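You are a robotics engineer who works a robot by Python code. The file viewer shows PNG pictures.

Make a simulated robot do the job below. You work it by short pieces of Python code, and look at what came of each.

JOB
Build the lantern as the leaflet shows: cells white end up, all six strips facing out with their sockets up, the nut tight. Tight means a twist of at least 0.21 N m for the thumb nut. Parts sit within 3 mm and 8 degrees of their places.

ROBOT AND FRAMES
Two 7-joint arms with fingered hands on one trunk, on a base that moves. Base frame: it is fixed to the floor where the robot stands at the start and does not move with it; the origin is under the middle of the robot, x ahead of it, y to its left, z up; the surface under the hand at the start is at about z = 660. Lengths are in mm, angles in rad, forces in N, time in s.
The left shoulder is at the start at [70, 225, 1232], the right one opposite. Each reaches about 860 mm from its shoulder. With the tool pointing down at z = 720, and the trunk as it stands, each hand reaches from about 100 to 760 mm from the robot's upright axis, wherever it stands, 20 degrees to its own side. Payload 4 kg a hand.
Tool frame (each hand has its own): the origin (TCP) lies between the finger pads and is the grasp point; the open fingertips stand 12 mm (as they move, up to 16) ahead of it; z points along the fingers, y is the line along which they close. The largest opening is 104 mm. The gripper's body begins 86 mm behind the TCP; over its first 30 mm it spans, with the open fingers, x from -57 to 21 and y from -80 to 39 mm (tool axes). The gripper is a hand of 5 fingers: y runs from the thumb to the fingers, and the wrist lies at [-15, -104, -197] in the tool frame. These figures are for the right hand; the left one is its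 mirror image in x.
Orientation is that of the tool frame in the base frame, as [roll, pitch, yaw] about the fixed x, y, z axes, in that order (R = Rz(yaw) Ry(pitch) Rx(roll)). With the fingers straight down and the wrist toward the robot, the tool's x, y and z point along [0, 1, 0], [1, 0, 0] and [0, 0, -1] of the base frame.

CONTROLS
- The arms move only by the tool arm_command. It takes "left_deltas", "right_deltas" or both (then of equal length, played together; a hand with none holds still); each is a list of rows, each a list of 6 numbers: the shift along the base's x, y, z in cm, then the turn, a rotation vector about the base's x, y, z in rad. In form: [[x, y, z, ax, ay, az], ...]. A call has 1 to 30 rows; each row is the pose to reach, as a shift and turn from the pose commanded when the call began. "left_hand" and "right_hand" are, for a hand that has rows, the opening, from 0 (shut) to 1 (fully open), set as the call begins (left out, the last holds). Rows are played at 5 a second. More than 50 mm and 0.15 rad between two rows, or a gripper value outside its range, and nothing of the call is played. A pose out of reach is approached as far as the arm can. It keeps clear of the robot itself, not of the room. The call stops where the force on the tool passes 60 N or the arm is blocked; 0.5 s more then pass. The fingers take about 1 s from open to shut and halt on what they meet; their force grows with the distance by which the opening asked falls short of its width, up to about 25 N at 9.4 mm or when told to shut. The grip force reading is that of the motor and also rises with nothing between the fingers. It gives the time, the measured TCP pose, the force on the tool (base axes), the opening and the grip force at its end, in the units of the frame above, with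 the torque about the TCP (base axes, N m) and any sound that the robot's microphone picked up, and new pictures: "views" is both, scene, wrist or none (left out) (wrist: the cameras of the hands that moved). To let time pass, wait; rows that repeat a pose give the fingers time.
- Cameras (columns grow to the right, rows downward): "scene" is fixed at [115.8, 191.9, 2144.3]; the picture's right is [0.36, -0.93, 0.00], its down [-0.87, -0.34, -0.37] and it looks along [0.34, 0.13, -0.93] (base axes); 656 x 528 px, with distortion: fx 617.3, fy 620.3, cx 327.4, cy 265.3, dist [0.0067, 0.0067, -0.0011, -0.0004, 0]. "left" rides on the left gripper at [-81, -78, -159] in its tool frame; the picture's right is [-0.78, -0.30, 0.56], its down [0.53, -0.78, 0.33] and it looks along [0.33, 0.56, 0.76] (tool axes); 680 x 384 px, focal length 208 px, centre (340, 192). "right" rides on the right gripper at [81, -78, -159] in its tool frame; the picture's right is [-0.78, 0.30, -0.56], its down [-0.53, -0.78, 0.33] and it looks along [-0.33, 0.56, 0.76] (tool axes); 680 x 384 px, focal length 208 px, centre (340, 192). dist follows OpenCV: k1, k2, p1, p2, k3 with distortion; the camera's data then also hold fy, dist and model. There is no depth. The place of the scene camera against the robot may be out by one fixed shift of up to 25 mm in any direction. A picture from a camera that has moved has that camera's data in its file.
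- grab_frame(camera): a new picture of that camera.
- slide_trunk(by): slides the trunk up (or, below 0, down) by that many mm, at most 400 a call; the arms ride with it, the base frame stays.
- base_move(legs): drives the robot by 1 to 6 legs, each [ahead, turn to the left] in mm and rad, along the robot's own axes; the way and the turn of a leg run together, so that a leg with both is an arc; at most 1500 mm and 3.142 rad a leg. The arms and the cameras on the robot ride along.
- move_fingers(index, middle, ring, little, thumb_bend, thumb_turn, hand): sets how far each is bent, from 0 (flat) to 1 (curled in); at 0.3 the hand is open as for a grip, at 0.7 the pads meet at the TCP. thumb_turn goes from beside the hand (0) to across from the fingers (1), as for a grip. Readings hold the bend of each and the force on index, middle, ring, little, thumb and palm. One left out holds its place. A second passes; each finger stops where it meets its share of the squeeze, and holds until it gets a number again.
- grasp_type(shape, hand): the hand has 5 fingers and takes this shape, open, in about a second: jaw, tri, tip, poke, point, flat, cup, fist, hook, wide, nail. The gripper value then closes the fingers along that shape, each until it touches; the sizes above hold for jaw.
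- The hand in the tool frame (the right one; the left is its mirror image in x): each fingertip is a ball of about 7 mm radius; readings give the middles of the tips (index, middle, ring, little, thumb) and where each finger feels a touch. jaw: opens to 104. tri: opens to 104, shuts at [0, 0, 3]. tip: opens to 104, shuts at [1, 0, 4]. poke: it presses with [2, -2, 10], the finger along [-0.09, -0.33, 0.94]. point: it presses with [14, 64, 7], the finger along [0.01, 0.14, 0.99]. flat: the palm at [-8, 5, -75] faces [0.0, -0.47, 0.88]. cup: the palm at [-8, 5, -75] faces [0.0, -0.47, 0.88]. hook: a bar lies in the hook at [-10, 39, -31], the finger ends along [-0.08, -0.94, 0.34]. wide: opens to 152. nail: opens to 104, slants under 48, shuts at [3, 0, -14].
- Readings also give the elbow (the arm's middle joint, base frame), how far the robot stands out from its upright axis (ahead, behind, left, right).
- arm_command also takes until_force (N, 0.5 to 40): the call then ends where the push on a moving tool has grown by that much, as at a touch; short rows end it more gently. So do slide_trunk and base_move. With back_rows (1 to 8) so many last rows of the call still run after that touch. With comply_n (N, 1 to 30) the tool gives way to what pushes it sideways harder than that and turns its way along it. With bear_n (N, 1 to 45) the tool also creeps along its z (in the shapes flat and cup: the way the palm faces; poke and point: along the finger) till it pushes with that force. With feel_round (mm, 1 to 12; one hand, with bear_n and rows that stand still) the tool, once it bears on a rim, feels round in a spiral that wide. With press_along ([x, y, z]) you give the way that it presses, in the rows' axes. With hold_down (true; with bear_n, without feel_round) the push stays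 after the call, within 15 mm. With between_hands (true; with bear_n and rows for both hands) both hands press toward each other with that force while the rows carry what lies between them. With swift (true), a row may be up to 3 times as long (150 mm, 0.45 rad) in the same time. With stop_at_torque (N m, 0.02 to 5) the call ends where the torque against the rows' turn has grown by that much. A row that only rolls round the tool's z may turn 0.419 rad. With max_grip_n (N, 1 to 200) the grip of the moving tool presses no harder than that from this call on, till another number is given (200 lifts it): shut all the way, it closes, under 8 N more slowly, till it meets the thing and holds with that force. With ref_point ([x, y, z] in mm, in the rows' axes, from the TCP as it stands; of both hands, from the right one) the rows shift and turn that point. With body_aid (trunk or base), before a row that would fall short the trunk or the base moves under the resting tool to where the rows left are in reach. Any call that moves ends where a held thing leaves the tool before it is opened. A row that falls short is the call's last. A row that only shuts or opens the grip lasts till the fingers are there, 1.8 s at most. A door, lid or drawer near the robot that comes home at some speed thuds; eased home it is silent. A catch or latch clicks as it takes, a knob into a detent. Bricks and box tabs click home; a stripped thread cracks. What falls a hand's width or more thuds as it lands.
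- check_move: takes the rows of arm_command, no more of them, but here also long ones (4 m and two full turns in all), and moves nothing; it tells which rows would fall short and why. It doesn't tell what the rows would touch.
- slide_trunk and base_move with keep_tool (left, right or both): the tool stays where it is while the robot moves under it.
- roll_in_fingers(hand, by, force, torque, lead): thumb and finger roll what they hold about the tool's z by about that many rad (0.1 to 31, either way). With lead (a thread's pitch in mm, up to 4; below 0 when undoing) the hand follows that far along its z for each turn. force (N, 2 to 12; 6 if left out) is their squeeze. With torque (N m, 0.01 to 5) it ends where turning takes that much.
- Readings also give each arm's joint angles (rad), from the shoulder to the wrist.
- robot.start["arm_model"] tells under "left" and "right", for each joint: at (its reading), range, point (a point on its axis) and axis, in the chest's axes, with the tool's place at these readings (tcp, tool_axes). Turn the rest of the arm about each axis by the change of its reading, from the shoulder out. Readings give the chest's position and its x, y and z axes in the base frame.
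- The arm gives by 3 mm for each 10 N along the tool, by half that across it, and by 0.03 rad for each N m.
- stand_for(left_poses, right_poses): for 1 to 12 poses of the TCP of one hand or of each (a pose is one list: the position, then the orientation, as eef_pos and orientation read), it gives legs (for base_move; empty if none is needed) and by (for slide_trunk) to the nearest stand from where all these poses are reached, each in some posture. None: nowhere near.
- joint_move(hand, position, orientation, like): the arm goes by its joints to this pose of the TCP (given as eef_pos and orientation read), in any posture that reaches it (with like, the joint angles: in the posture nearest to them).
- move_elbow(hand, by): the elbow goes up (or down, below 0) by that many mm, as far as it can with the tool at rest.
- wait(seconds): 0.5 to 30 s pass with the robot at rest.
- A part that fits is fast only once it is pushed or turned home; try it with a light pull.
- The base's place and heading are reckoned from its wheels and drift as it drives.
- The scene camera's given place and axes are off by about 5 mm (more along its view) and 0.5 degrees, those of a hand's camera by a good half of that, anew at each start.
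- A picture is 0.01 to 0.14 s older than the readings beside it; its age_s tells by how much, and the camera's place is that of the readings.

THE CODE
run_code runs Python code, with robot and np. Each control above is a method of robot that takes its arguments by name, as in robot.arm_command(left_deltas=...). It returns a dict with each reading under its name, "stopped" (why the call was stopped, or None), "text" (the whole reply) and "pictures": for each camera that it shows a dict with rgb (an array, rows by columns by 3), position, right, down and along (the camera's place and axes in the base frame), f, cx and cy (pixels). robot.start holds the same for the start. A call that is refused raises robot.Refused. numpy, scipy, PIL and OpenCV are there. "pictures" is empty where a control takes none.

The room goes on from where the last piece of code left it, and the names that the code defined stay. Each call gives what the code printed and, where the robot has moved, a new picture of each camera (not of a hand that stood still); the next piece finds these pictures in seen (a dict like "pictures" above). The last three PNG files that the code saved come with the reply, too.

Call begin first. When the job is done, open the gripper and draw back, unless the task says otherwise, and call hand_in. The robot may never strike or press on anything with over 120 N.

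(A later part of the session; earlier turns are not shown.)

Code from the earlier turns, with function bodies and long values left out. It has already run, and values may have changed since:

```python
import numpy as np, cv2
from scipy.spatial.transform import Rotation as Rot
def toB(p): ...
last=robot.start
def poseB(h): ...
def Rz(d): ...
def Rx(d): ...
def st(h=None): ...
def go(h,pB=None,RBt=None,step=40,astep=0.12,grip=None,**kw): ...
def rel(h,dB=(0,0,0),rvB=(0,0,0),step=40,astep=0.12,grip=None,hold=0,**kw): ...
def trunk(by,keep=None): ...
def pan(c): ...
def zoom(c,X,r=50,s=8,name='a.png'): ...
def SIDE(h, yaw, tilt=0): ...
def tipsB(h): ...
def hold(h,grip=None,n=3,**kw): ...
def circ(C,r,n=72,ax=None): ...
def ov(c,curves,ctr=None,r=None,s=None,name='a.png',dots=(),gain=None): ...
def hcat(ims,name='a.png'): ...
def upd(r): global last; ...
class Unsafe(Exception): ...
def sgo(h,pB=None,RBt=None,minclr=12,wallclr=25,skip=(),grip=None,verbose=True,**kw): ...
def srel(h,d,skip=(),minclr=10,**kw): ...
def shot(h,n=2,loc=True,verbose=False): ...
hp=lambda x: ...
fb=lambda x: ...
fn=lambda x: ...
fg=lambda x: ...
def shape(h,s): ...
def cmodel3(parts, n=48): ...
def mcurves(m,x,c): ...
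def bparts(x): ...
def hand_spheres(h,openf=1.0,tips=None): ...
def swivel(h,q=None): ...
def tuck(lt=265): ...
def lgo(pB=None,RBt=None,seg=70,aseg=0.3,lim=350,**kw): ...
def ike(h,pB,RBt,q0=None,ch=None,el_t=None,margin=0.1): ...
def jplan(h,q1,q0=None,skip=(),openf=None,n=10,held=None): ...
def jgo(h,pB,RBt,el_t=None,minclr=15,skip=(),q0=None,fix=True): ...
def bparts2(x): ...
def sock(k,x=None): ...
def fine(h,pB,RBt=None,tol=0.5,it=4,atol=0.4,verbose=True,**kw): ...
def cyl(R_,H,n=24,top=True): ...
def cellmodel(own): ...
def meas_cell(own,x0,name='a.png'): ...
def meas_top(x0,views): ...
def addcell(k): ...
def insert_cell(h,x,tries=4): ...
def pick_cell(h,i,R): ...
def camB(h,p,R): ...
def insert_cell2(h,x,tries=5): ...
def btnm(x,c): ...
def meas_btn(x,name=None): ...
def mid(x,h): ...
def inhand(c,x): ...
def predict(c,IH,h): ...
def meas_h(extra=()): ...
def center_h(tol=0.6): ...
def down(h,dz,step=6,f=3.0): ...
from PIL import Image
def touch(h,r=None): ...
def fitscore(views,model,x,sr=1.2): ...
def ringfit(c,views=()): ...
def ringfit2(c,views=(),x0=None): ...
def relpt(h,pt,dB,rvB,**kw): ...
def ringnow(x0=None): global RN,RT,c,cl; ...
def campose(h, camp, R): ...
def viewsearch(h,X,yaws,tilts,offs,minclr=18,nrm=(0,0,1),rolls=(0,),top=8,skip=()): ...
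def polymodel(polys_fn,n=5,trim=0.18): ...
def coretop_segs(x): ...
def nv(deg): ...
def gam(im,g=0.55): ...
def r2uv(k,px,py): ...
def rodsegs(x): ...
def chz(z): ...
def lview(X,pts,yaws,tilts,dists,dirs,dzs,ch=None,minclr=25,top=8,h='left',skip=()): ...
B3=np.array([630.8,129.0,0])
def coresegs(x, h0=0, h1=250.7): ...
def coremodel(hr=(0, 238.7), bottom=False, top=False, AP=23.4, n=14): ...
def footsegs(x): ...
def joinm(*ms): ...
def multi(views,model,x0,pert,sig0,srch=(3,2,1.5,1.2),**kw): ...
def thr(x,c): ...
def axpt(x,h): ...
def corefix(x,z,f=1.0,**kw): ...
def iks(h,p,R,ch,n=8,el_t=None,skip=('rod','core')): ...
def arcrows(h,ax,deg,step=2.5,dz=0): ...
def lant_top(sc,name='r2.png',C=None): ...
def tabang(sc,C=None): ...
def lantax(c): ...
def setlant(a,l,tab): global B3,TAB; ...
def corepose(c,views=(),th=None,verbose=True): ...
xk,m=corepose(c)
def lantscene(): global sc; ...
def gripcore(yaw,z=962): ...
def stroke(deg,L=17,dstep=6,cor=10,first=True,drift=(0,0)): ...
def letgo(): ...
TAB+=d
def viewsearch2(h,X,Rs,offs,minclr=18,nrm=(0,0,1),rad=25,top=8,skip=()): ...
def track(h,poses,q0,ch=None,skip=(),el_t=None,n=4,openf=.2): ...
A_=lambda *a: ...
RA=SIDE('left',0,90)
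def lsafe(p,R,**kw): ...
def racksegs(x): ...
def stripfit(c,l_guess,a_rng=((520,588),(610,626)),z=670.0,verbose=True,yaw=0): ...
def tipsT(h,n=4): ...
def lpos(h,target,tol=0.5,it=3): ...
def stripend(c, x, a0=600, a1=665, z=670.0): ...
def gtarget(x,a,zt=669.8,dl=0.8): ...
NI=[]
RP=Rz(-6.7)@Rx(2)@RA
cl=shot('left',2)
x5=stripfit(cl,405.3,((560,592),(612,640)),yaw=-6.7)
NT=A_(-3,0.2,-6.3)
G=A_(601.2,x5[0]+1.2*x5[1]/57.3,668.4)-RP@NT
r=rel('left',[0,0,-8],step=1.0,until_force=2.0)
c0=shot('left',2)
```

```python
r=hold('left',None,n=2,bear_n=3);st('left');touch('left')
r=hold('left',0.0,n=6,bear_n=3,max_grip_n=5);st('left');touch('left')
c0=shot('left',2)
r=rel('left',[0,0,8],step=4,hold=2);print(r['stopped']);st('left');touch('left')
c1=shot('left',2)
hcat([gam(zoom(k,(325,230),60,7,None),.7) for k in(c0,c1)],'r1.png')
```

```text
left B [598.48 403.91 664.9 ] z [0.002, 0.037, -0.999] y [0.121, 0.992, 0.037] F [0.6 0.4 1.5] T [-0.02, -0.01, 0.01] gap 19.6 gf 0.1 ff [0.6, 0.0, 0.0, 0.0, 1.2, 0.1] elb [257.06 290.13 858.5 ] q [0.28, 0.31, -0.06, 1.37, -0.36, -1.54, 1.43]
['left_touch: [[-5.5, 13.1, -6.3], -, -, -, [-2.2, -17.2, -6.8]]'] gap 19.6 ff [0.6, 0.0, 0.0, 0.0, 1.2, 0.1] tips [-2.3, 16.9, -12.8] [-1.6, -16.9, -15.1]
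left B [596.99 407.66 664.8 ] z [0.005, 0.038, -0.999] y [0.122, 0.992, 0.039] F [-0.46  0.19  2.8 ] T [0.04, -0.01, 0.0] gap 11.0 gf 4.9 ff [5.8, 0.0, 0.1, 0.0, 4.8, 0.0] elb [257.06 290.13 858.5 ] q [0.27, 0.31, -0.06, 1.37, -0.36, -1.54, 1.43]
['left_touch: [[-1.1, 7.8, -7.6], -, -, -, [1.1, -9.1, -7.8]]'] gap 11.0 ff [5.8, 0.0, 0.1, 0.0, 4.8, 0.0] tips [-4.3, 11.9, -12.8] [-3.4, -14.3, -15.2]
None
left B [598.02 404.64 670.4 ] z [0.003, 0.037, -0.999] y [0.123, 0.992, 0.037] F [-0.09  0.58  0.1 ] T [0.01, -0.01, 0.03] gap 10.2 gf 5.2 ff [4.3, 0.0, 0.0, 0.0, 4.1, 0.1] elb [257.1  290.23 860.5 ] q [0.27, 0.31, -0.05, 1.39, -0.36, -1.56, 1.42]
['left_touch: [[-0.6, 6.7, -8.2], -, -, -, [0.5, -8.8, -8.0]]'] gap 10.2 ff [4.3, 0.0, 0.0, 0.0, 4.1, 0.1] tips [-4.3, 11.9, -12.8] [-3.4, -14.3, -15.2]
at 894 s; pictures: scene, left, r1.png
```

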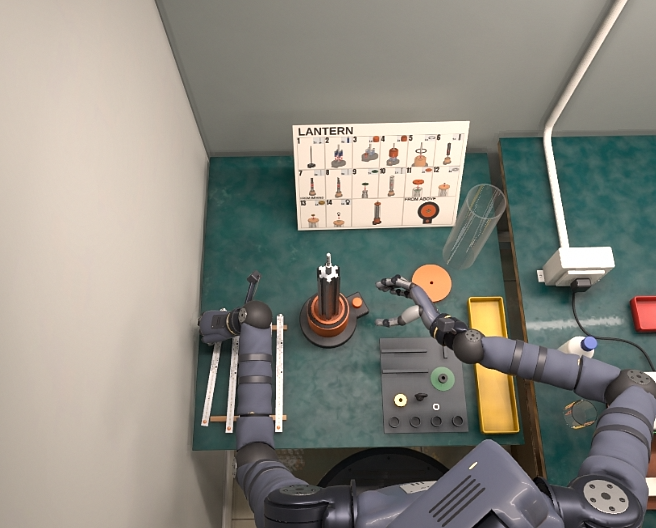

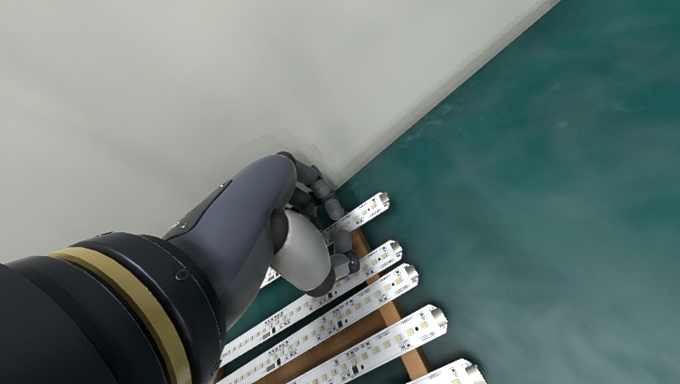

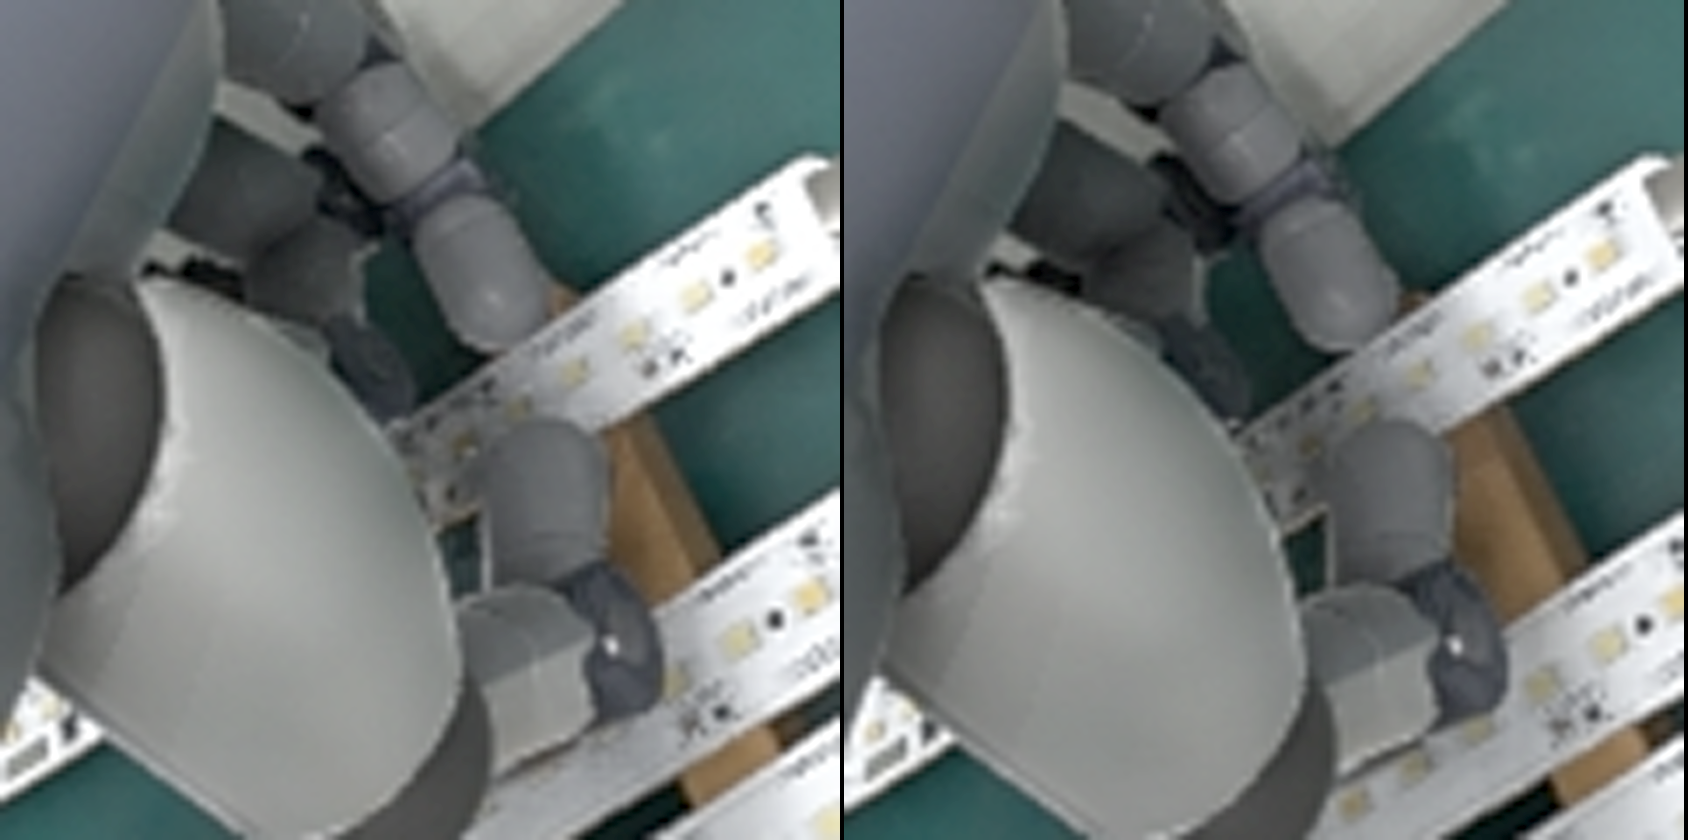

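```python
r=hold('left',0.0,n=4,max_grip_n=9);touch('left')
c0=shot('left',2)
r=rel('left',[0,-8,20],step=4,hold=2);print(r['stopped']);st('left');touch('left')
c1=shot('left',2)
r=upd(robot.wait(seconds=5));touch('left')
c2=shot('left',2)
hcat([gam(zoom(k,(315,250),100,3,None),.7) for k in(c0,c1,c2)],'r1.png')
```

```text
['left_touch: [[0.6, 6.9, -7.9], -, -, -, [1.3, -8.8, -6.9]]'] gap 9.9 ff [8.1, 0.0, 0.0, 0.0, 7.9, 0.0] tips [-3.7, 12.5, -12.7] [-2.7, -15.2, -15.2]
None
left B [598.34 397.81 693.5 ] z [0.005, 0.037, -0.999] y [0.122, 0.992, 0.038] F [ 0.5 -0.1 -0.1] T [-0.03, -0.03, -0.02] gap 9.8 gf 9.5 ff [8.2, 0.1, 0.0, 0.1, 8.5, 0.0] elb [259.91 287.34 859.2 ] q [0.28, 0.31, -0.05, 1.46, -0.37, -1.63, 1.4]
['left_touch: [[0.4, 7.4, -8.1], -, -, -, [0.8, -9.1, -6.8]]'] gap 9.8 ff [8.2, 0.1, 0.0, 0.1, 8.5, 0.0] tips [-3.7, 12.5, -12.7] [-2.1, -14.4, -13.6]
['left_touch: [[0.9, 6.7, -8.2], -, -, -, [0.8, -8.2, -7.8]]'] gap 9.9 ff [9.7, 0.1, 0.1, 0.0, 9.8, 0.1] tips [-3.7, 12.5, -12.7] [-1.2, -13.9, -14.9]
at 902 s; pictures: scene, left, r1.png
```

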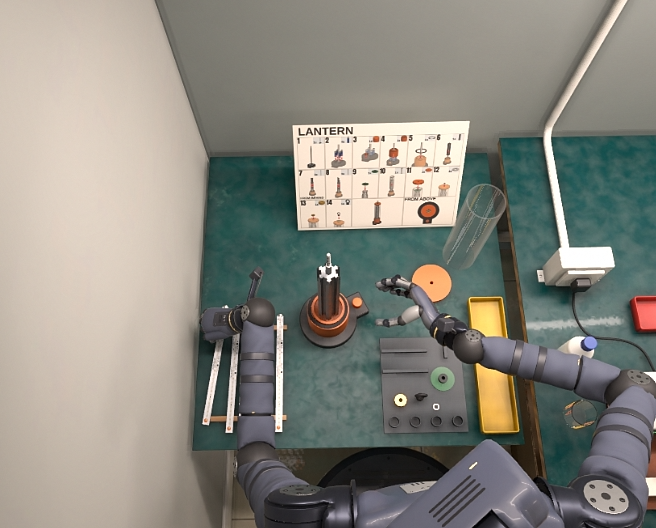

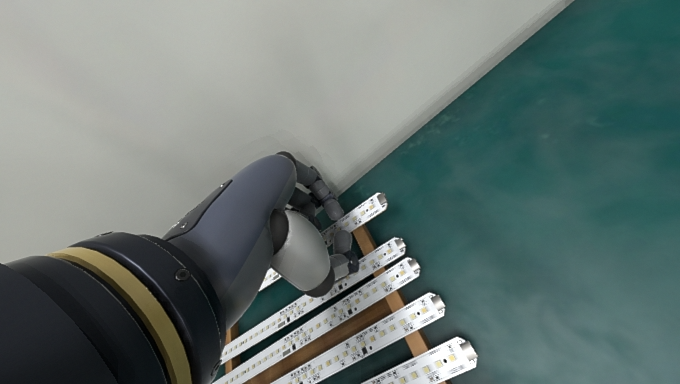

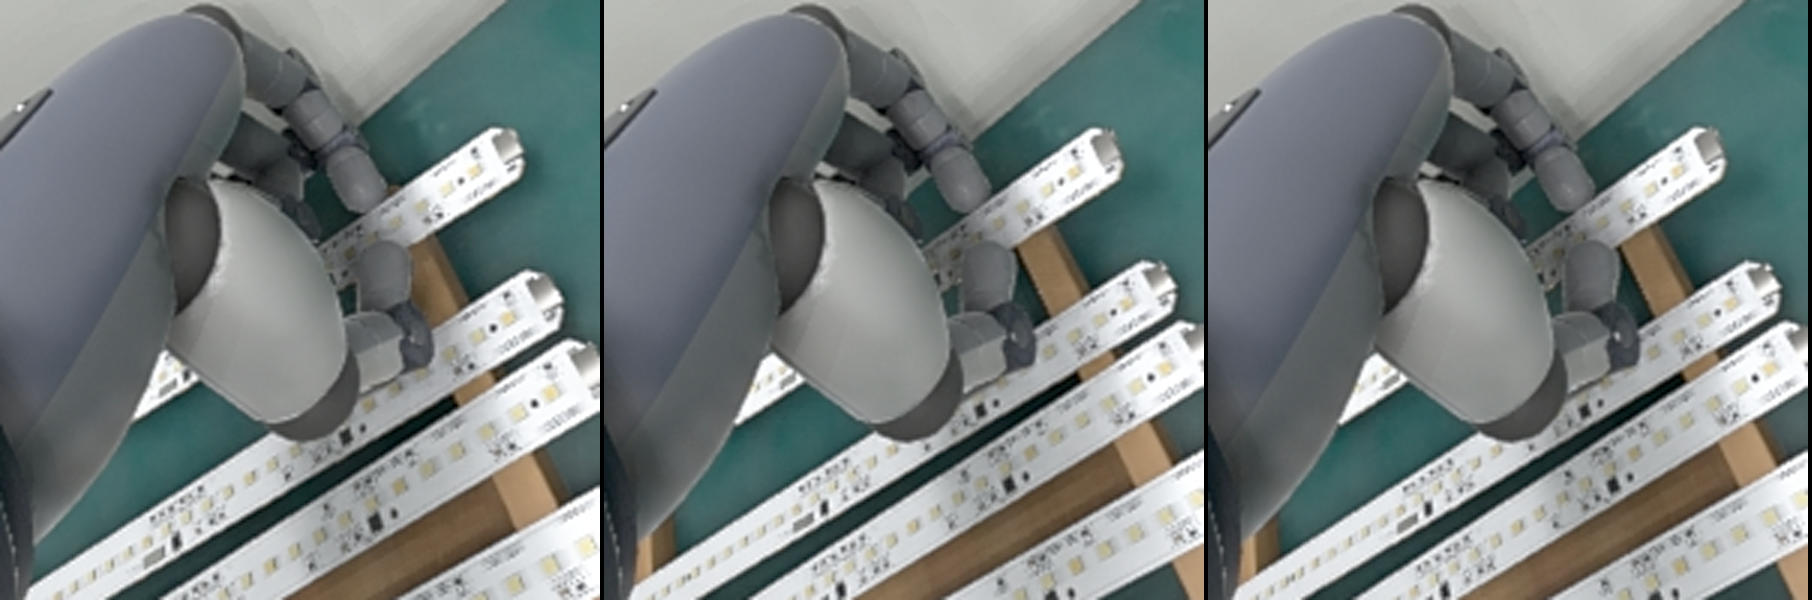

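```python
def stripR(x):  # columns: e (across), n (LED normal), u (toward socket)
    return Rot.from_rotvec(np.radians(x[3:6])).as_matrix()
SL=284.0;SW=16.6
def stripmodel(P0,R0,rngs=((-80,-52),(-14,-6),(12,40)),top=None,bot=None,n=8):
    # x: shift (e,n,u) and turn (about e,n,u) from P0,R0 ; origin at the pinch
    def segs(x):
        R=R0@stripR(x);P_=P0+R0@x[:3];S=[]
        for s in(-1,1):
            for u0,u1 in rngs:S.append((P_+R@[s*SW/2,0,u0],P_+R@[s*SW/2,0,u1]))
        if top is not None:S.append((P_+R@[-4,0,top],P_+R@[4,0,top]))
        if bot is not None:S.append((P_+R@[-7,0,bot],P_+R@[7,0,bot]))
        return S
    return polymodel(segs,n=n,trim=.04)
# strip frame in the left tool: u=-x, n=-z, e = n x u
SRT=np.stack([np.cross([0,0,-1.],[-1.,0,0]),[0,0,-1.],[-1.,0,0]],1);SPT=A_(0.5,-0.9,-8.8)
def inhandstrip(c,x0=np.zeros(6),views=(),rngs=((-100,-72),(-18,-10),(12,40)),pert=None,**kw):
    p,R=c['tool'];P0=p+R@SPT;R0=R@SRT;m=stripmodel(P0,R0,rngs,**kw)
    pert=pert or [(0,0,0,d) for d in(-8,-4,0,4,8)]
    x=multi([c]+list(views),m,x0,pert,[.5,.5,.3,8,3,3],srch=(2.5,1.8,1.2),usemask=False);return x,m
ims=[]
for k in(c0,c1,c2):
    x,m=inhandstrip(k);ims.append(ov(k,mcurves(m,x,k),ctr=(315,245),r=85,s=4,name=None))
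hcat(ims,'r1.png')
```

```text
best [-1.44 -0.05  0.   -3.49  0.16  1.74] score 37 of 48
best [-1.52 -0.05  0.   -6.49 -0.67  2.15] score 34 of 48
best [-1.2  -0.1   0.   -9.55 -2.15  0.19] score 31 of 48
at 902 s; pictures: none, as the robot has not moved
```

```python
IMN=[0]
def show(ims):
    IMN[0]+=1;hcat(ims if isinstance(ims,list) else [ims],f'p{IMN[0]%7}.png')
def lcheck():
    e=toB(last['left_elbow']);return e
def raise_strip(L,yaw,a_end,l_end,th0,ths=(22,36,50,63,76,90),z0=661.5,roll0=2):
    p,R=poseB('left');P0=p+R@SPT
    for th in ths:
        s=(th-th0)/(90-th0);R1=SIDE('left',yaw,90-th)@Rx(roll0*(1-s))
        P1=A_(P0[0]+(a_end-P0[0])*s,P0[1]+(l_end-P0[1])*s,z0+L*np.sin(np.radians(th))+(4 if th>70 else 0))
        r=sgo('left',P1-R1@SPT,R1,minclr=5,wallclr=3,skip=('strips','table'),step=12,astep=0.06,verbose=False)
        e=lcheck();print(th,poseB('left')[0].round(),'elb',e.round(),'q',np.round(last['left_joint angles'],2),last['left_finger_gap'],last['left_finger forces'])
        if last['left_finger forces'][0]<2:raise Unsafe('lost')
        if e[1]>325:upd(robot.move_elbow(hand='left',by=-30));print(' elbow',lcheck().round())
print(poseB('left'));print(SIDE('left',-7,90)@Rx(2))
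```

```text
(array([598.29, 397.94, 693.4 ]), array([[-0.99,  0.12,  0.  ],
       [ 0.12,  0.99,  0.04],
       [ 0.  ,  0.04, -1.  ]]))
[[-0.99  0.12 -0.  ]
 [ 0.12  0.99 -0.03]
 [-0.   -0.03 -1.  ]]
at 902 s; pictures: none, as the robot has not moved
```

```python
raise_strip(236,-7,585,392,10,ths=(20,35,50),roll0=-2)
cl=shot('left',2);x,m=inhandstrip(cl)
show([ov(cl,mcurves(m,x,cl),ctr=(315,245),r=110,s=4,name=None)])
```

```text
20 [599. 397. 732.] elb [203. 289. 844.] q [ 0.09  0.3   0.07  1.75 -0.32 -1.45  1.51] 9.8 [9.5, 0.1, 0.1, 0.1, 9.3, 0.0]
35 [599. 395. 791.] elb [168. 295. 839.] q [-0.02  0.3   0.14  1.95 -0.28 -1.32  1.61] 9.8 [9.2, 0.0, 0.0, 0.1, 9.1, 0.0]
50 [599. 394. 838.] elb [138. 285. 838.] q [-0.11  0.28  0.22  2.08 -0.26 -1.13  1.72] 9.8 [7.8, 0.0, 0.1, 0.0, 7.8, 0.0]
best [-1.86 -0.08 -0.    3.98  2.97 -8.94] score 27 of 48
at 906 s; pictures: scene, left, p1.png
```

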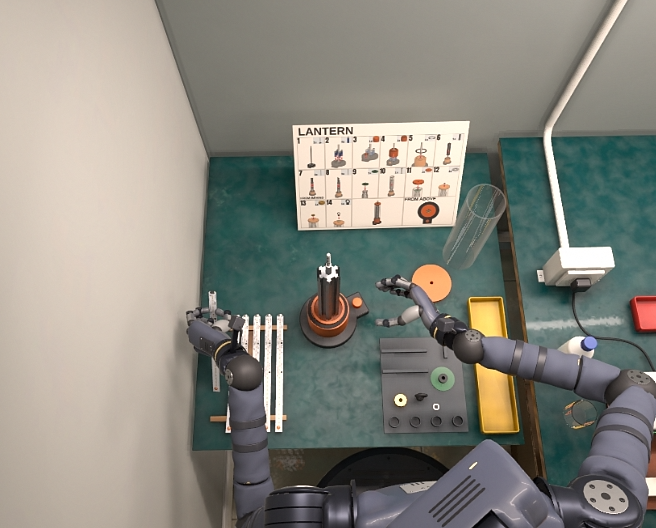

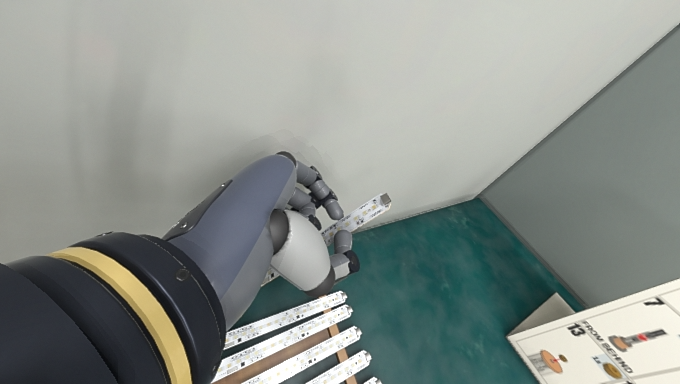

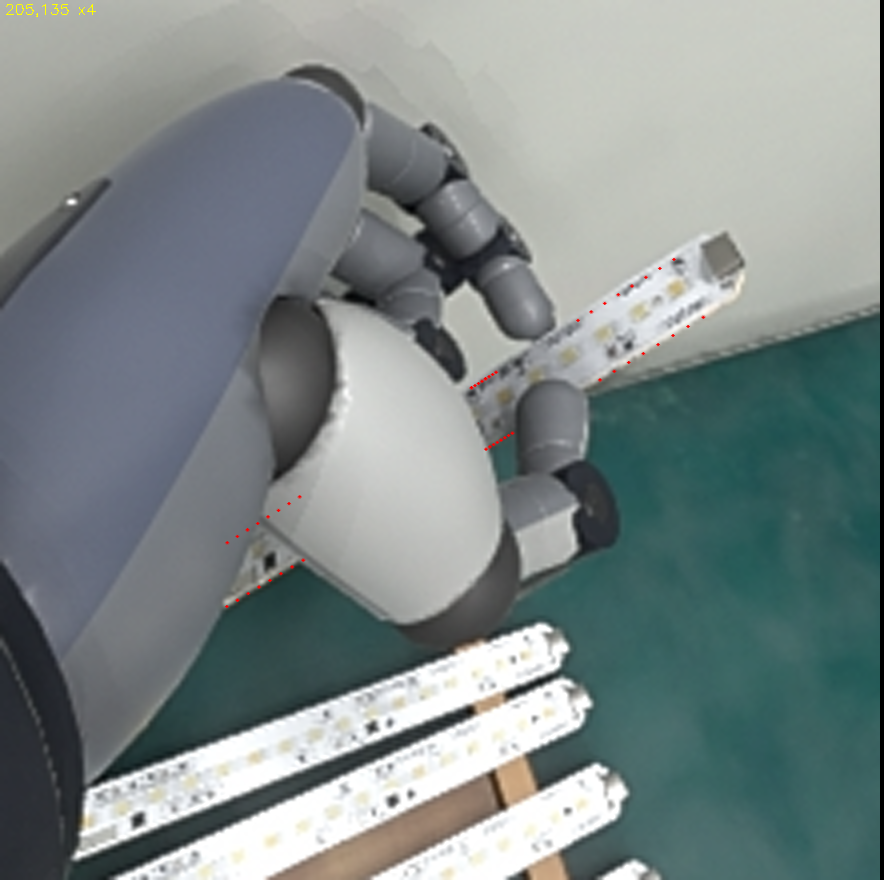

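```python
raise_strip(236,-7,580,388,50,ths=(63,76,90),roll0=-1)
r=srel('left',[0,0,30],skip=('strips','table'),minclr=3,step=10) if False else rel('left',[0,0,30],step=10,hold=1)
st('left');touch('left')
cl=shot('left',2);c=shot('right',2)
p,R=cl['tool'];P0=p+R@SPT
show([ov(c,[np.array([P0+[0,0,48],P0-[0,0,236]])],r=110,s=4,name=None)])
```

```text
63 [597. 393. 868.] elb [115. 268. 836.] q [-0.18  0.22  0.29  2.12 -0.27 -0.91  1.81] 9.5 [7.8, 0.1, 0.1, 0.0, 7.7, 0.1]
76 [592. 389. 892.] elb [ 95. 263. 837.] q [-0.25  0.2   0.29  2.12 -0.39 -0.68  2.06] 9.5 [7.8, 0.1, 0.0, 0.1, 7.7, 0.0]
90 [589. 388. 903.] elb [ 86. 226. 834.] q [-0.26  0.08  0.34  2.04 -0.66 -0.35  2.37] 9.5 [7.7, 0.0, 0.0, 0.0, 7.7, 0.1]
left B [590.69 387.12 932.9 ] z [0.992, -0.123, -0.004] y [0.123, 0.992, 0.0] F [ 0.71  0.14 -1.5 ] T [-0.01, 0.03, -0.02] gap 9.5 gf 9.0 ff [7.7, 0.1, 0.0, 0.1, 7.6, 0.0] elb [ 90.74 245.87 835.7 ] q [-0.26, 0.15, 0.32, 2.12, -0.58, -0.47, 2.33]
['left_touch: [[1.3, 7.1, -7.1], -, -, -, [2.3, -8.6, -7.3]]'] gap 9.5 ff [7.7, 0.1, 0.0, 0.1, 7.6, 0.0] tips [-3.7, 12.5, -12.7] [-1.9, -15.3, -15.1]
at 911 s; pictures: scene, left, p2.png
```

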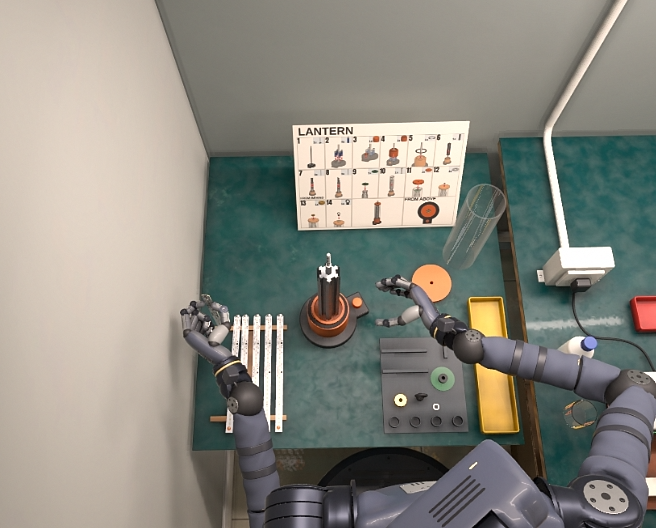

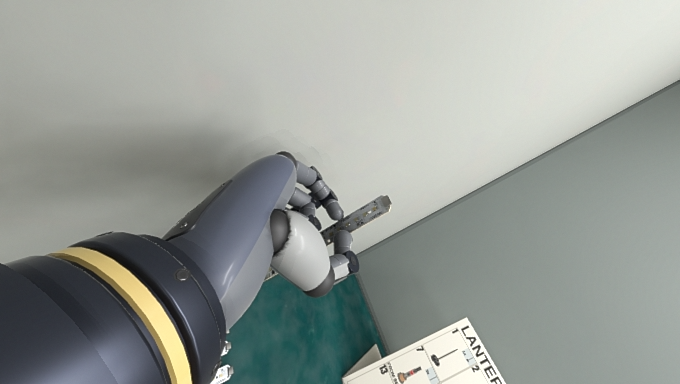

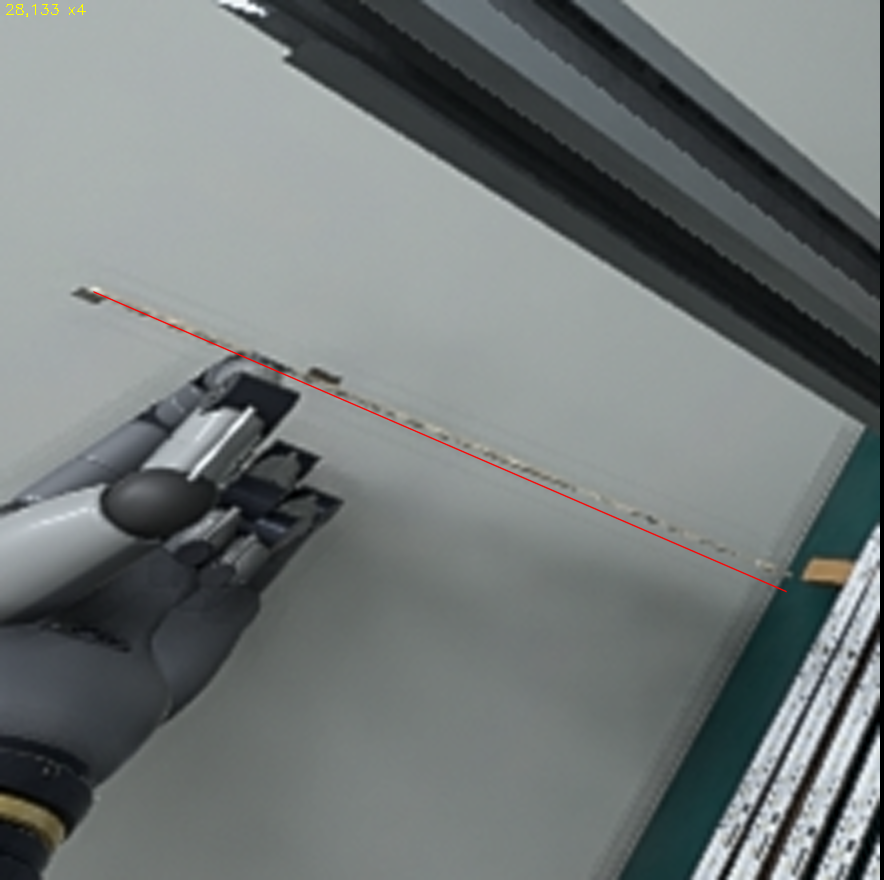

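```python
print(B3,TAB,poseB('right')[0],last['chest position'])
pts_=np.vstack([circ(B3+[0,0,980],27,6),circ(B3+[0,0,1060],24,6)])
res=lview(B3+[0,0,1005],pts_,(30,45,60,75,90),(20,35,50,65),(80,100,120),(205,220,235,250),(20,45),ch=chz(1400),top=14,minclr=12,h='right')
D=148;RI=SIDE('left',D+180,0);PI_=B3+19.2*nv(D)-RI@SPT
q=np.array(last['left_joint angles']);p,R=poseB('left')
q=track('left',[(p+[0,0,250],R),(A_(570,260,1255),SIDE('left',-25,0)),(PI_+[0,0,1255],RI),(PI_+[0,0,1150],RI),(PI_+[0,0,1010],RI)],q,chz(1404),skip=('rod','core'))
```

```text
[617.83 134.7    0.  ] 294.9 [601.53  20.85 838.2 ] [88.0, -0.4, 1154.0]
   [ 591.  387. 1183.] [-0.26  0.16  0.31  2.12 -0.58 -0.48  2.33] 0.0 [  88.  250. 1085.] [(18, 'wall', 2), (415, 'strips', 57)]
   [ 570.  260. 1255.] [-0.3   0.17  0.18  2.41 -0.16 -0.58  1.92] 3.9 [  76.  250. 1088.] (47, 'wall', 41)
   [ 609.  141. 1256.] [-0.11  0.19 -0.23  2.34 -0.51 -0.75  2.14] 1.5 [ 138.  250. 1079.] (152, 'wall', 41)
   [ 609.  141. 1150.] [-0.24  0.19 -0.24  2.08 -0.95 -0.46  2.6 ] 0.0 [  95.  250. 1084.] (153, 'wall', 64)
   [ 609.  141. 1010.] [-0.21  0.2  -0.31  1.61  1.23  0.47  0.51] 1.1 [ 104.  250. 1083.] (153, 'wall', 64)
at 911 s; pictures: none, as the robot has not moved
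```

```python
pts_=np.vstack([circ(B3+[0,0,980],27,6),circ(B3+[0,0,1040],22,6)])
res=lview(B3+[0,0,1005],pts_,(45,60,75,90,105),(10,25,40,55,70),(80,100,120,140),(205,220,235,250),(20,45,70,95),ch=chz(1400),top=16,minclr=10,h='right')
```

```text
80 45 40 220 70 [663.  78. 907.] [178. 254.] [(17, 'core', 30), (37, 'rod', 30)] [ 0.4  -0.15 -0.99  1.   -0.78 -0.89  2.5 ]
80 45 40 220 95 [663.  78. 932.] [226. 276.] [(17, 'core', 30), (37, 'rod', 30)] [ 0.4  -0.13 -0.97  1.11 -0.73 -0.94  2.41]
80 45 55 205 95 [619.  63. 919.] [196. 208.] [(24, 'core', 34), (44, 'rod', 34)] [ 0.38 -0.11 -1.01  1.24 -0.55 -1.21  2.15]
80 45 55 220 95 [630.  45. 919.] [151. 245.] [(40, 'core', 34), (54, 'rod', 51)] [ 0.39 -0.08 -0.99  1.26 -0.53 -1.19  2.12]
80 60 40 235 70 [676.  91. 907.] [180. 254.] [(17, 'core', 30), (37, 'rod', 30)] [ 0.43 -0.11 -0.92  0.99 -0.63 -0.6   2.23]
80 60 40 235 95 [676.  91. 932.] [227. 275.] [(17, 'core', 30), (37, 'rod', 30)] [ 0.42 -0.08 -0.91  1.1  -0.55 -0.67  2.13]
80 60 55 220 95 [638.  66. 919.] [198. 207.] [(24, 'core', 34), (44, 'rod', 34)] [ 0.41 -0.04 -0.96  1.26 -0.39 -0.98  1.88]
80 60 70 205 95 [603.  42. 919.] [181. 142.] [(53, 'core', 34), (55, 'rod', 51)] [ 0.4  -0.05 -0.98  1.36 -0.34 -1.28  1.68]
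80 75 40 250 70 [685. 108. 907.] [182. 253.] [(17, 'core', 30), (37, 'rod', 30)] [ 0.52 -0.09 -0.9   0.89 -0.23 -0.34  1.77]
80 75 40 250 95 [685. 108. 932.] [229. 275.] [(17, 'core', 30), (37, 'rod', 30)] [ 0.5  -0.07 -0.88  1.01 -0.14 -0.43  1.67]
80 75 55 235 95 [655.  73. 919.] [200. 207.] [(24, 'core', 34), (44, 'rod', 34)] [ 0.45 -0.01 -0.89  1.2  -0.13 -0.76  1.5 ]
80 75 70 205 95 [616.  59. 919.] [235. 134.] [(37, 'core', 34), (56, 'rod', 51)] [ 0.43 -0.03 -0.94  1.32 -0.2  -1.1   1.4 ]
80 75 70 220 95 [627.  41. 919.] [184. 142.] [(53, 'core', 34), (55, 'rod', 51)] [ 0.43 -0.01 -0.91  1.33 -0.17 -1.08  1.37]
80 90 55 250 95 [669.  85. 919.] [201. 207.] [(24, 'core', 34), (44, 'rod', 34)] [ 0.53 -0.04 -0.81  1.06  0.28 -0.61  0.95]
80 90 70 205 95 [624.  79. 919.] [281. 135.] [(20, 'core', 6), (40, 'rod', 6)] [ 0.47 -0.05 -0.89  1.25 -0.01 -0.94  1.07]
80 90 70 220 95 [636.  61. 919.] [237. 135.] [(37, 'core', 34), (56, 'rod', 51)] [ 0.47 -0.02 -0.86  1.26  0.03 -0.93  1.02]
at 911 s; pictures: none, as the robot has not moved
```

```python
rel('left',[-5,-25,0],step=10)
trunk(250);touch('left')
def robs(D):
    R=SIDE('right',55+(D-148),52);return campose('right',B3+[0,0,1004.5+90]+85*nv(D+60),R),R
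hold('right',0.3,n=2)
sgo('right',*robs(148),minclr=10)
c=shot('right',3);print(c['nloc'])
def coretopfit(c,views=(),th=None):
    th=(TAB+3)%60 if th is None else th
    m0=polymodel(lambda x:coretop_segs(np.r_[x[:4],6.22,14.25,5.11,18.43]))
    def m(x,c):
        P_,Pn,V=m0(x,c);cp=toB(c['position']);V=V&(np.hypot(*(P_[:,:2]-x[:2]).T)>10)
        # hide what the rod covers
        d=P_[:,:2]-cp[:2];t=((x[:2]-cp[:2])@d.T)/(d*d).sum(1);dist=np.linalg.norm(cp[:2]+d*t[:,None]-x[:2],axis=1)
        return P_,Pn,V&~((t<1)&(dist<8.5))
    x=multi([c]+list(views),m,[B3[0],B3[1],1004.5,th],[(0,0),(-2,0),(2,0),(0,2),(0,-2),(0,0,0,4),(0,0,0,-4)],[3,3,.7,4]);return x,m
xk,m=coretopfit(c)
show([ov(c,mcurves(m,xk,c),r=90,s=5,name=None,gain=.6)])
```

```text
trunk None 1403.9
['left_touch: [[1.2, 7.2, -7.3], -, -, -, [2.2, -8.3, -7.6]]'] gap 9.5 ff [7.9, 0.0, 0.1, 0.0, 7.9, 0.1] tips [-3.7, 12.5, -12.7] [-1.9, -15.3, -15.1]
Traceback (most recent call last):
  File "code214", line 6, in <module>
    sgo('right',*robs(148),minclr=10)
    ~~~^^^^^^^^^^^^^^^^^^^^^^^^^^^^^^
  File "code51", line 18, in sgo
    if bad or e>3: raise Unsafe(f'{h} to {pB}: ikerr {e:.1f} q {q} elb {el.round()} {w[:3]}')
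                   ^^^^^^^^^^^^^^^^^^^^^^^^^^^^^^^^^^^^^^^^^^^^^^^^^^^^^^^^^^^^^^^^^^^^^^^^^^
Unsafe: right to [627.43  77.95 915.49]: ikerr 0.0 q [ 0.74  0.03 -1.58  1.22 -0.16 -1.13  2.5 ] elb [ 374. -251. 1161.] [(8, 'core', 34, 1.0), (28, 'rod', 34, 1.0), (131, 'lant', 20, 1.0)]
at 918 s; pictures: scene, right, left
```

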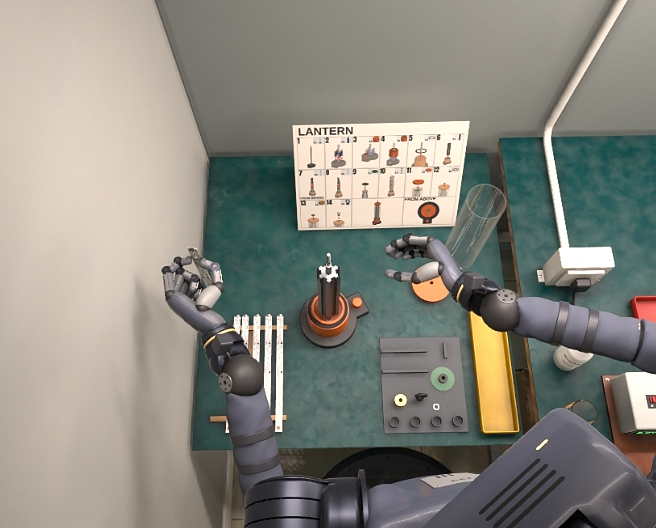

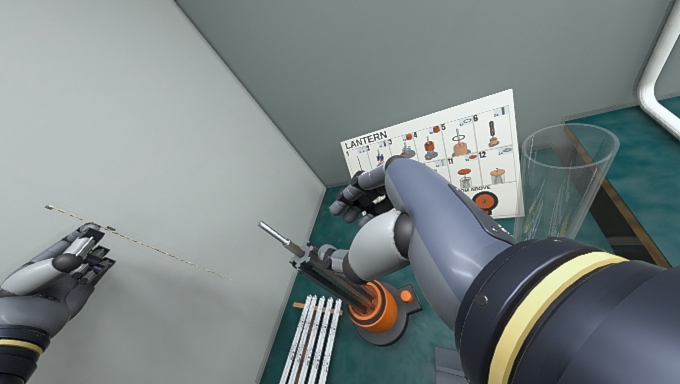

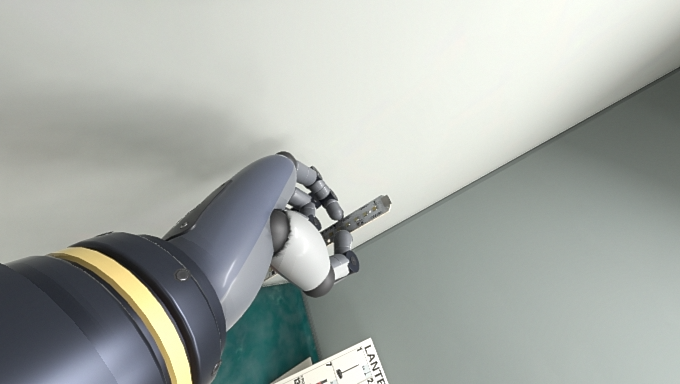

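```python
def robs(D):
    R=SIDE('right',52+(D-148),57);return campose('right',B3+[0,0,1004.5+90]+85*nv(D+60),R),R
hold('right',0.12,n=2)
sgo('right',*robs(148),minclr=12)
c=shot('right',3);print(c['nloc'])
def coretopfit(c,views=(),th=None):
    th=(TAB+3)%60 if th is None else th
    m0=polymodel(lambda x:coretop_segs(np.r_[x[:4],6.22,14.25,5.11,18.43]))
    def m(x,c):
        P_,Pn,V=m0(x,c);cp=toB(c['position']);V=V&(np.hypot(*(P_[:,:2]-x[:2]).T)>10)
        d=P_[:,:2]-cp[:2];t=((x[:2]-cp[:2])@d.T)/(d*d).sum(1);dist=np.linalg.norm(cp[:2]+d*t[:,None]-x[:2],axis=1)
        return P_,Pn,V&~((t<1)&(dist<8.5))
    x=multi([c]+list(views),m,[B3[0],B3[1],1004.5,th],[(0,0),(-2,0),(2,0),(0,2),(0,-2),(0,0,0,4),(0,0,0,-4)],[3,3,.7,4]);return x,m
xk,m=coretopfit(c)
show([ov(c,mcurves(m,xk,c),r=90,s=5,name=None,gain=.6)])
```

```text
right [619.4  61.4 912.6] elb [ 379. -252. 1166.] [(28, 'core', 34), (48, 'rod', 34)]
55
best [ 617.13  136.14 1004.44   61.51] score 110 of 125
at 921 s; pictures: scene, right, p3.png
```

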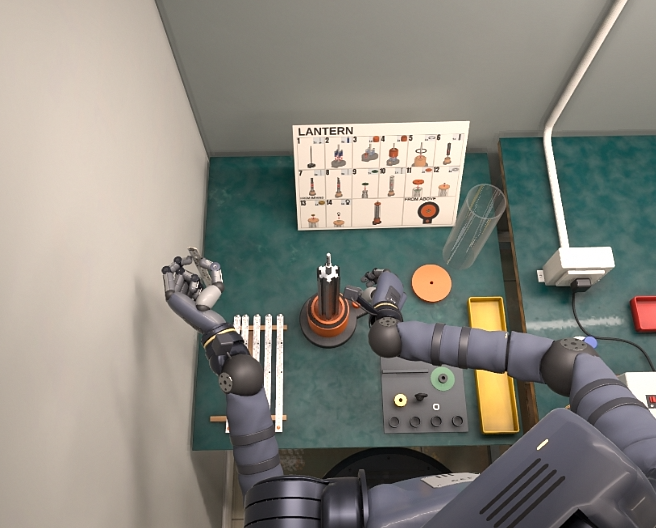

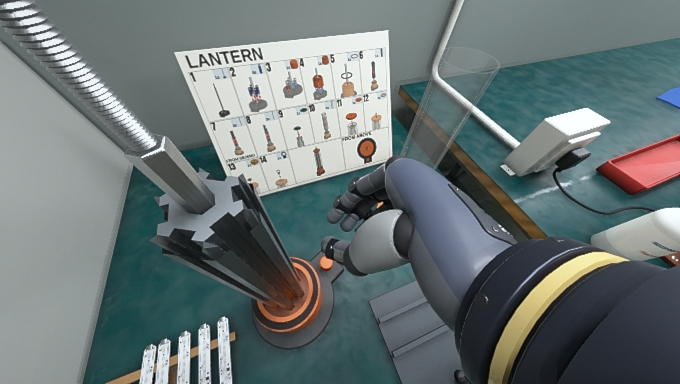

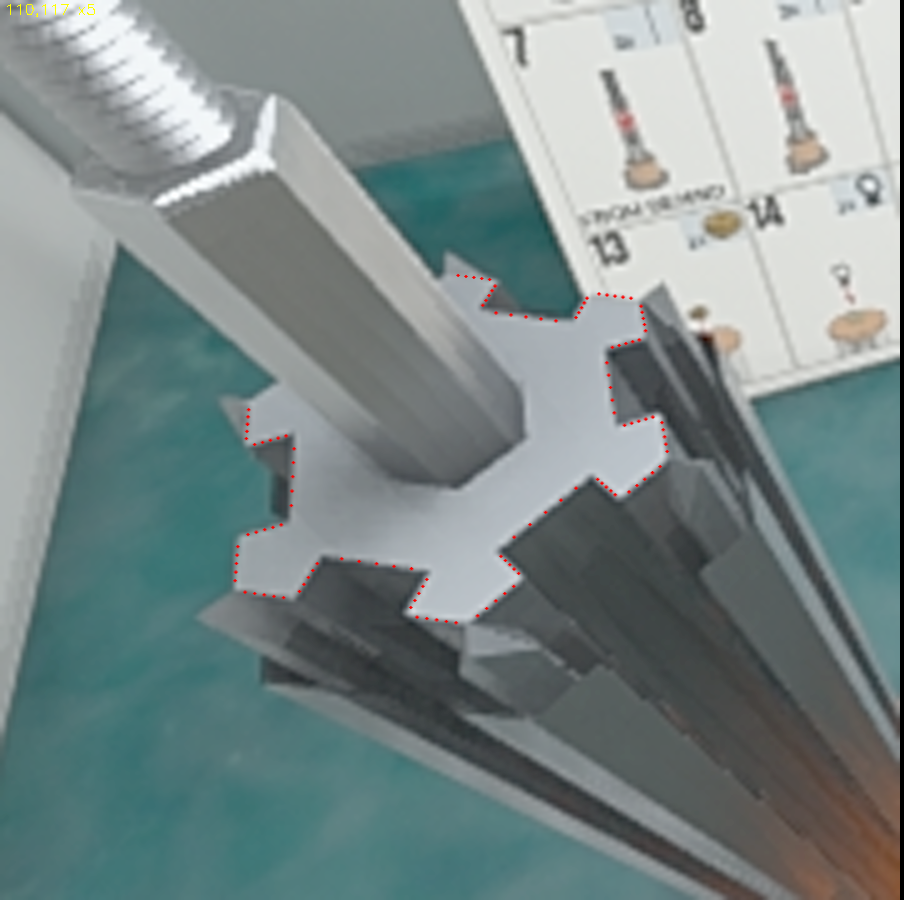

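```python
CT=xk[:3].copy();D=xk[3]+90;setlant(CT[0],CT[1],TAB)
LP=236.0
def ipose(n,zb,e=0):
    R=SIDE('left',D+180,0);return np.r_[CT[:2],zb+LP]+n*nv(D)+e*nv(D+90)-R@SPT,R
p,R=poseB('left')
sgo('left',A_(590,300,1255),SIDE('left',-20,0),step=20,astep=0.06,wallclr=15);st('left')
sgo('left',*ipose(40,1015),step=15,astep=0.05);touch('left');st('left')
c=shot('right',3);cl=shot('left',2);print(c['nloc'],cl['nloc'])
p,R=cl['tool'];P0=p+R@SPT;R0=R@SRT
m=stripmodel(P0,R0,((-234,-170),),bot=-LP,n=14)
show([ov(c,mcurves(m,np.zeros(6),c),ctr=(130,200),r=130,s=4,name=None,gain=.8)])
```

```text
left [ 588.7  299.2 1255.9] elb [  93.  312. 1101.] [(91, 'wall', 41), (211, 'rod', 34)]
left B [ 588.75  299.22 1255.9 ] z [0.942, -0.334, 0.003] y [0.334, 0.942, 0.002] F [-0.18  0.61 -0.4 ] T [-0.01, -0.01, 0.0] gap 9.5 gf 9.0 ff [7.8, 0.1, 0.1, 0.0, 7.7, 0.0] elb [  92.97  311.91 1100.9 ] q [-0.27, 0.36, 0.15, 2.36, -0.37, -0.69, 2.26]
left [ 591.3  155.6 1250.6] elb [ 116.  254. 1083.] [(129, 'rod', 25), (151, 'wall', 64)]
['left_touch: [[1.1, 6.8, -7.7], -, -, -, [1.7, -8.5, -7.2]]'] gap 9.5 ff [7.8, 0.0, 0.0, 0.1, 7.7, 0.1] tips [-3.7, 12.5, -12.7] [-1.9, -15.3, -15.1]
left B [ 591.31  155.61 1250.6 ] z [0.877, -0.481, 0.002] y [0.481, 0.877, -0.003] F [ 0.37 -0.15 -0.3 ] T [-0.01, -0.01, -0.04] gap 9.5 gf 9.3 ff [7.8, 0.0, 0.0, 0.1, 7.7, 0.1] elb [ 115.65  253.56 1082.6 ] q [-0.18, 0.2, -0.23, 2.38, -0.63, -0.75, 2.22]
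55 38
at 926 s; pictures: scene, left, p4.png
```

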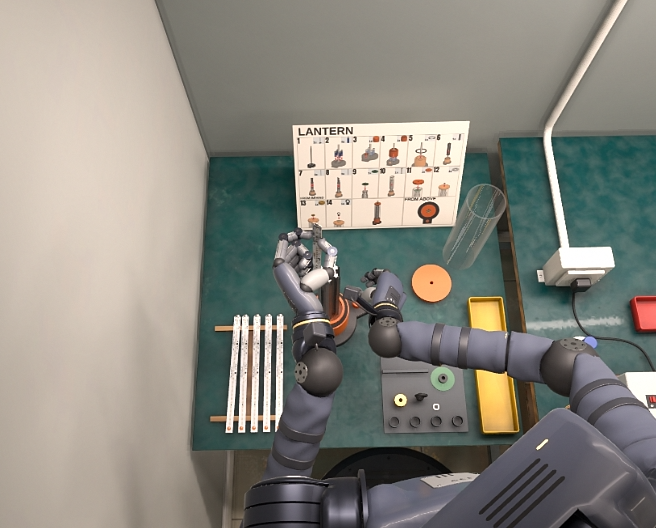

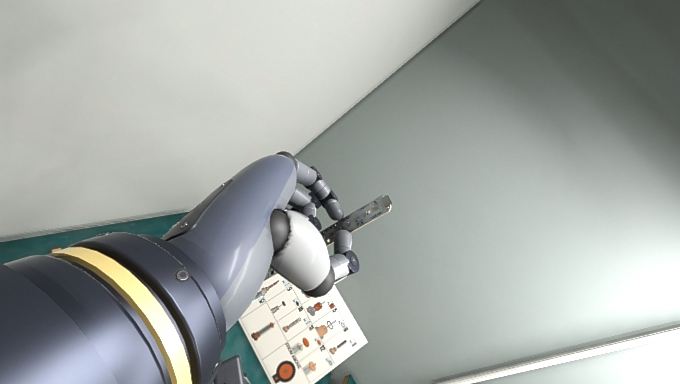

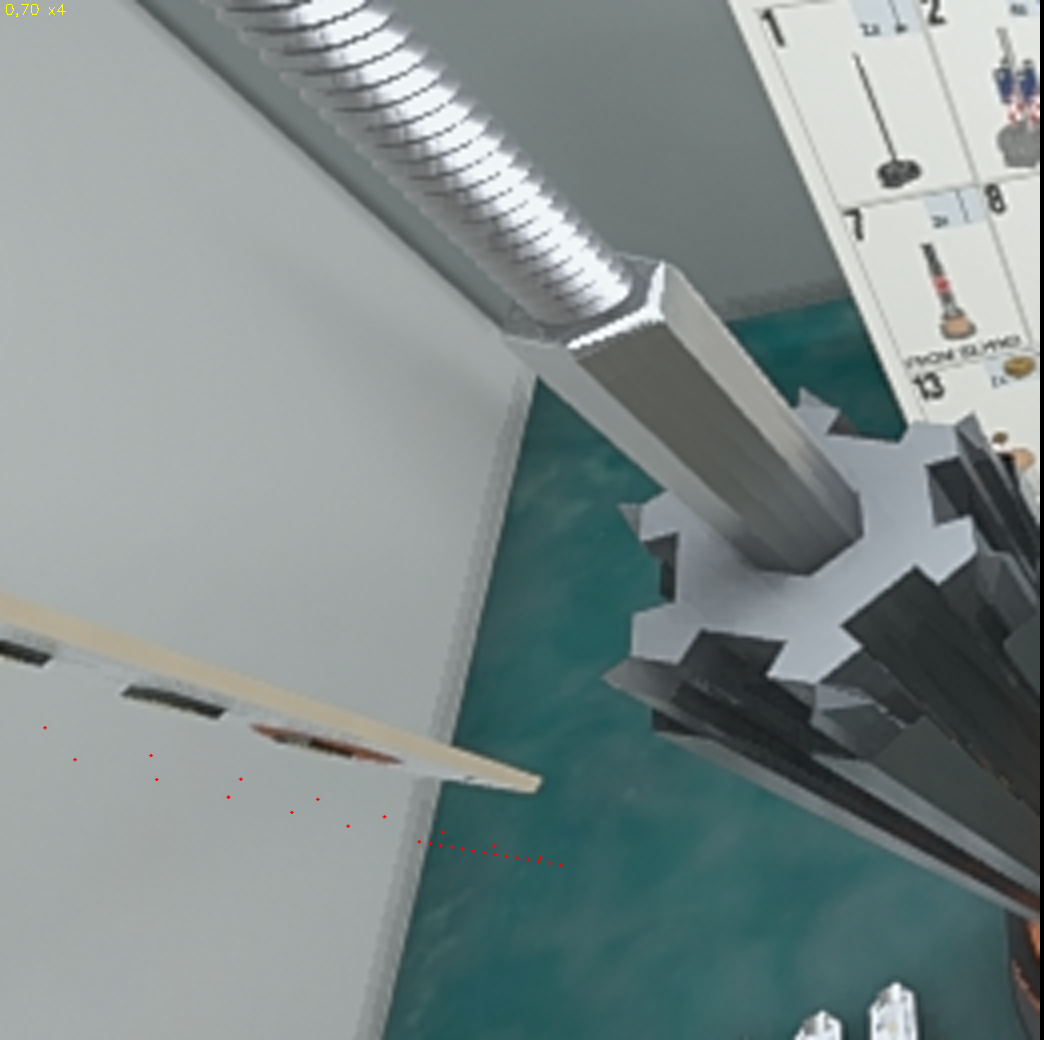

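```python
r=rel('left',-12*nv(D),step=5,hold=2)
def botmodel(P0):
    # x: n,e of the front face's bottom centre, z bottom, yaw (deg); the strip runs up to the pinch P0
    def segs(x):
        B=np.r_[CT[:2],x[2]]+x[0]*nv(D)+x[1]*nv(D+90);u=(P0-B)/np.linalg.norm(P0-B);e=nv(D+90+x[3]);e=e-u*(e@u);n=np.cross(e,u);n*=np.sign(n@nv(D));w=x[4]/2;t=x[5]
        return [(B-w*e+2*u,B-w*e+45*u),(B+w*e+2*u,B+w*e+45*u),(B+w*e-t*n+2*u,B+w*e-t*n+45*u),(B-w*e,B+w*e)]
    return polymodel(segs,n=12,trim=.05)
def botfit(n0,e0=0,z0=1015,yaw0=0,pert=None,sig=(4,4,1.5,3,.05,.05)):
    global c,cl,P0
    c=shot('right',2);cl=shot('left',1);p,R=cl['tool'];P0=p+R@SPT;m=botmodel(P0)
    pert=pert or [(dn,de) for dn in(-3,-1.5,0,1.5,3) for de in(-3,0,3)]
    x=multi([c],m,[n0,e0,z0,yaw0,SW,1.6],pert,sig,srch=(5,3,2,1.5),usemask=False,minmag=3)
    d=P0-np.r_[CT[:2],0];print('pinch n %.1f e %.1f z %.1f'%(d@nv(D),d@nv(D+90),d[2]),'len',round(P0[2]-x[2],1),'tool yaw',round(np.degrees(np.arctan2(R[1,2],R[0,2]))+180-D,1));return x,m
xb,m=botfit(23,0,1015)
show([ov(c,mcurves(m,xb,c),ctr=(110,215),r=100,s=5,name=None,gain=.8)])
```

```text
best [  22.28  -12.2  1015.02  -11.59   16.6     1.6 ] score 22 of 48
pinch n 28.0 e -3.4 z 1248.9 len 233.8 tool yaw -0.3
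at 927 s; pictures: scene, left, p5.png
```

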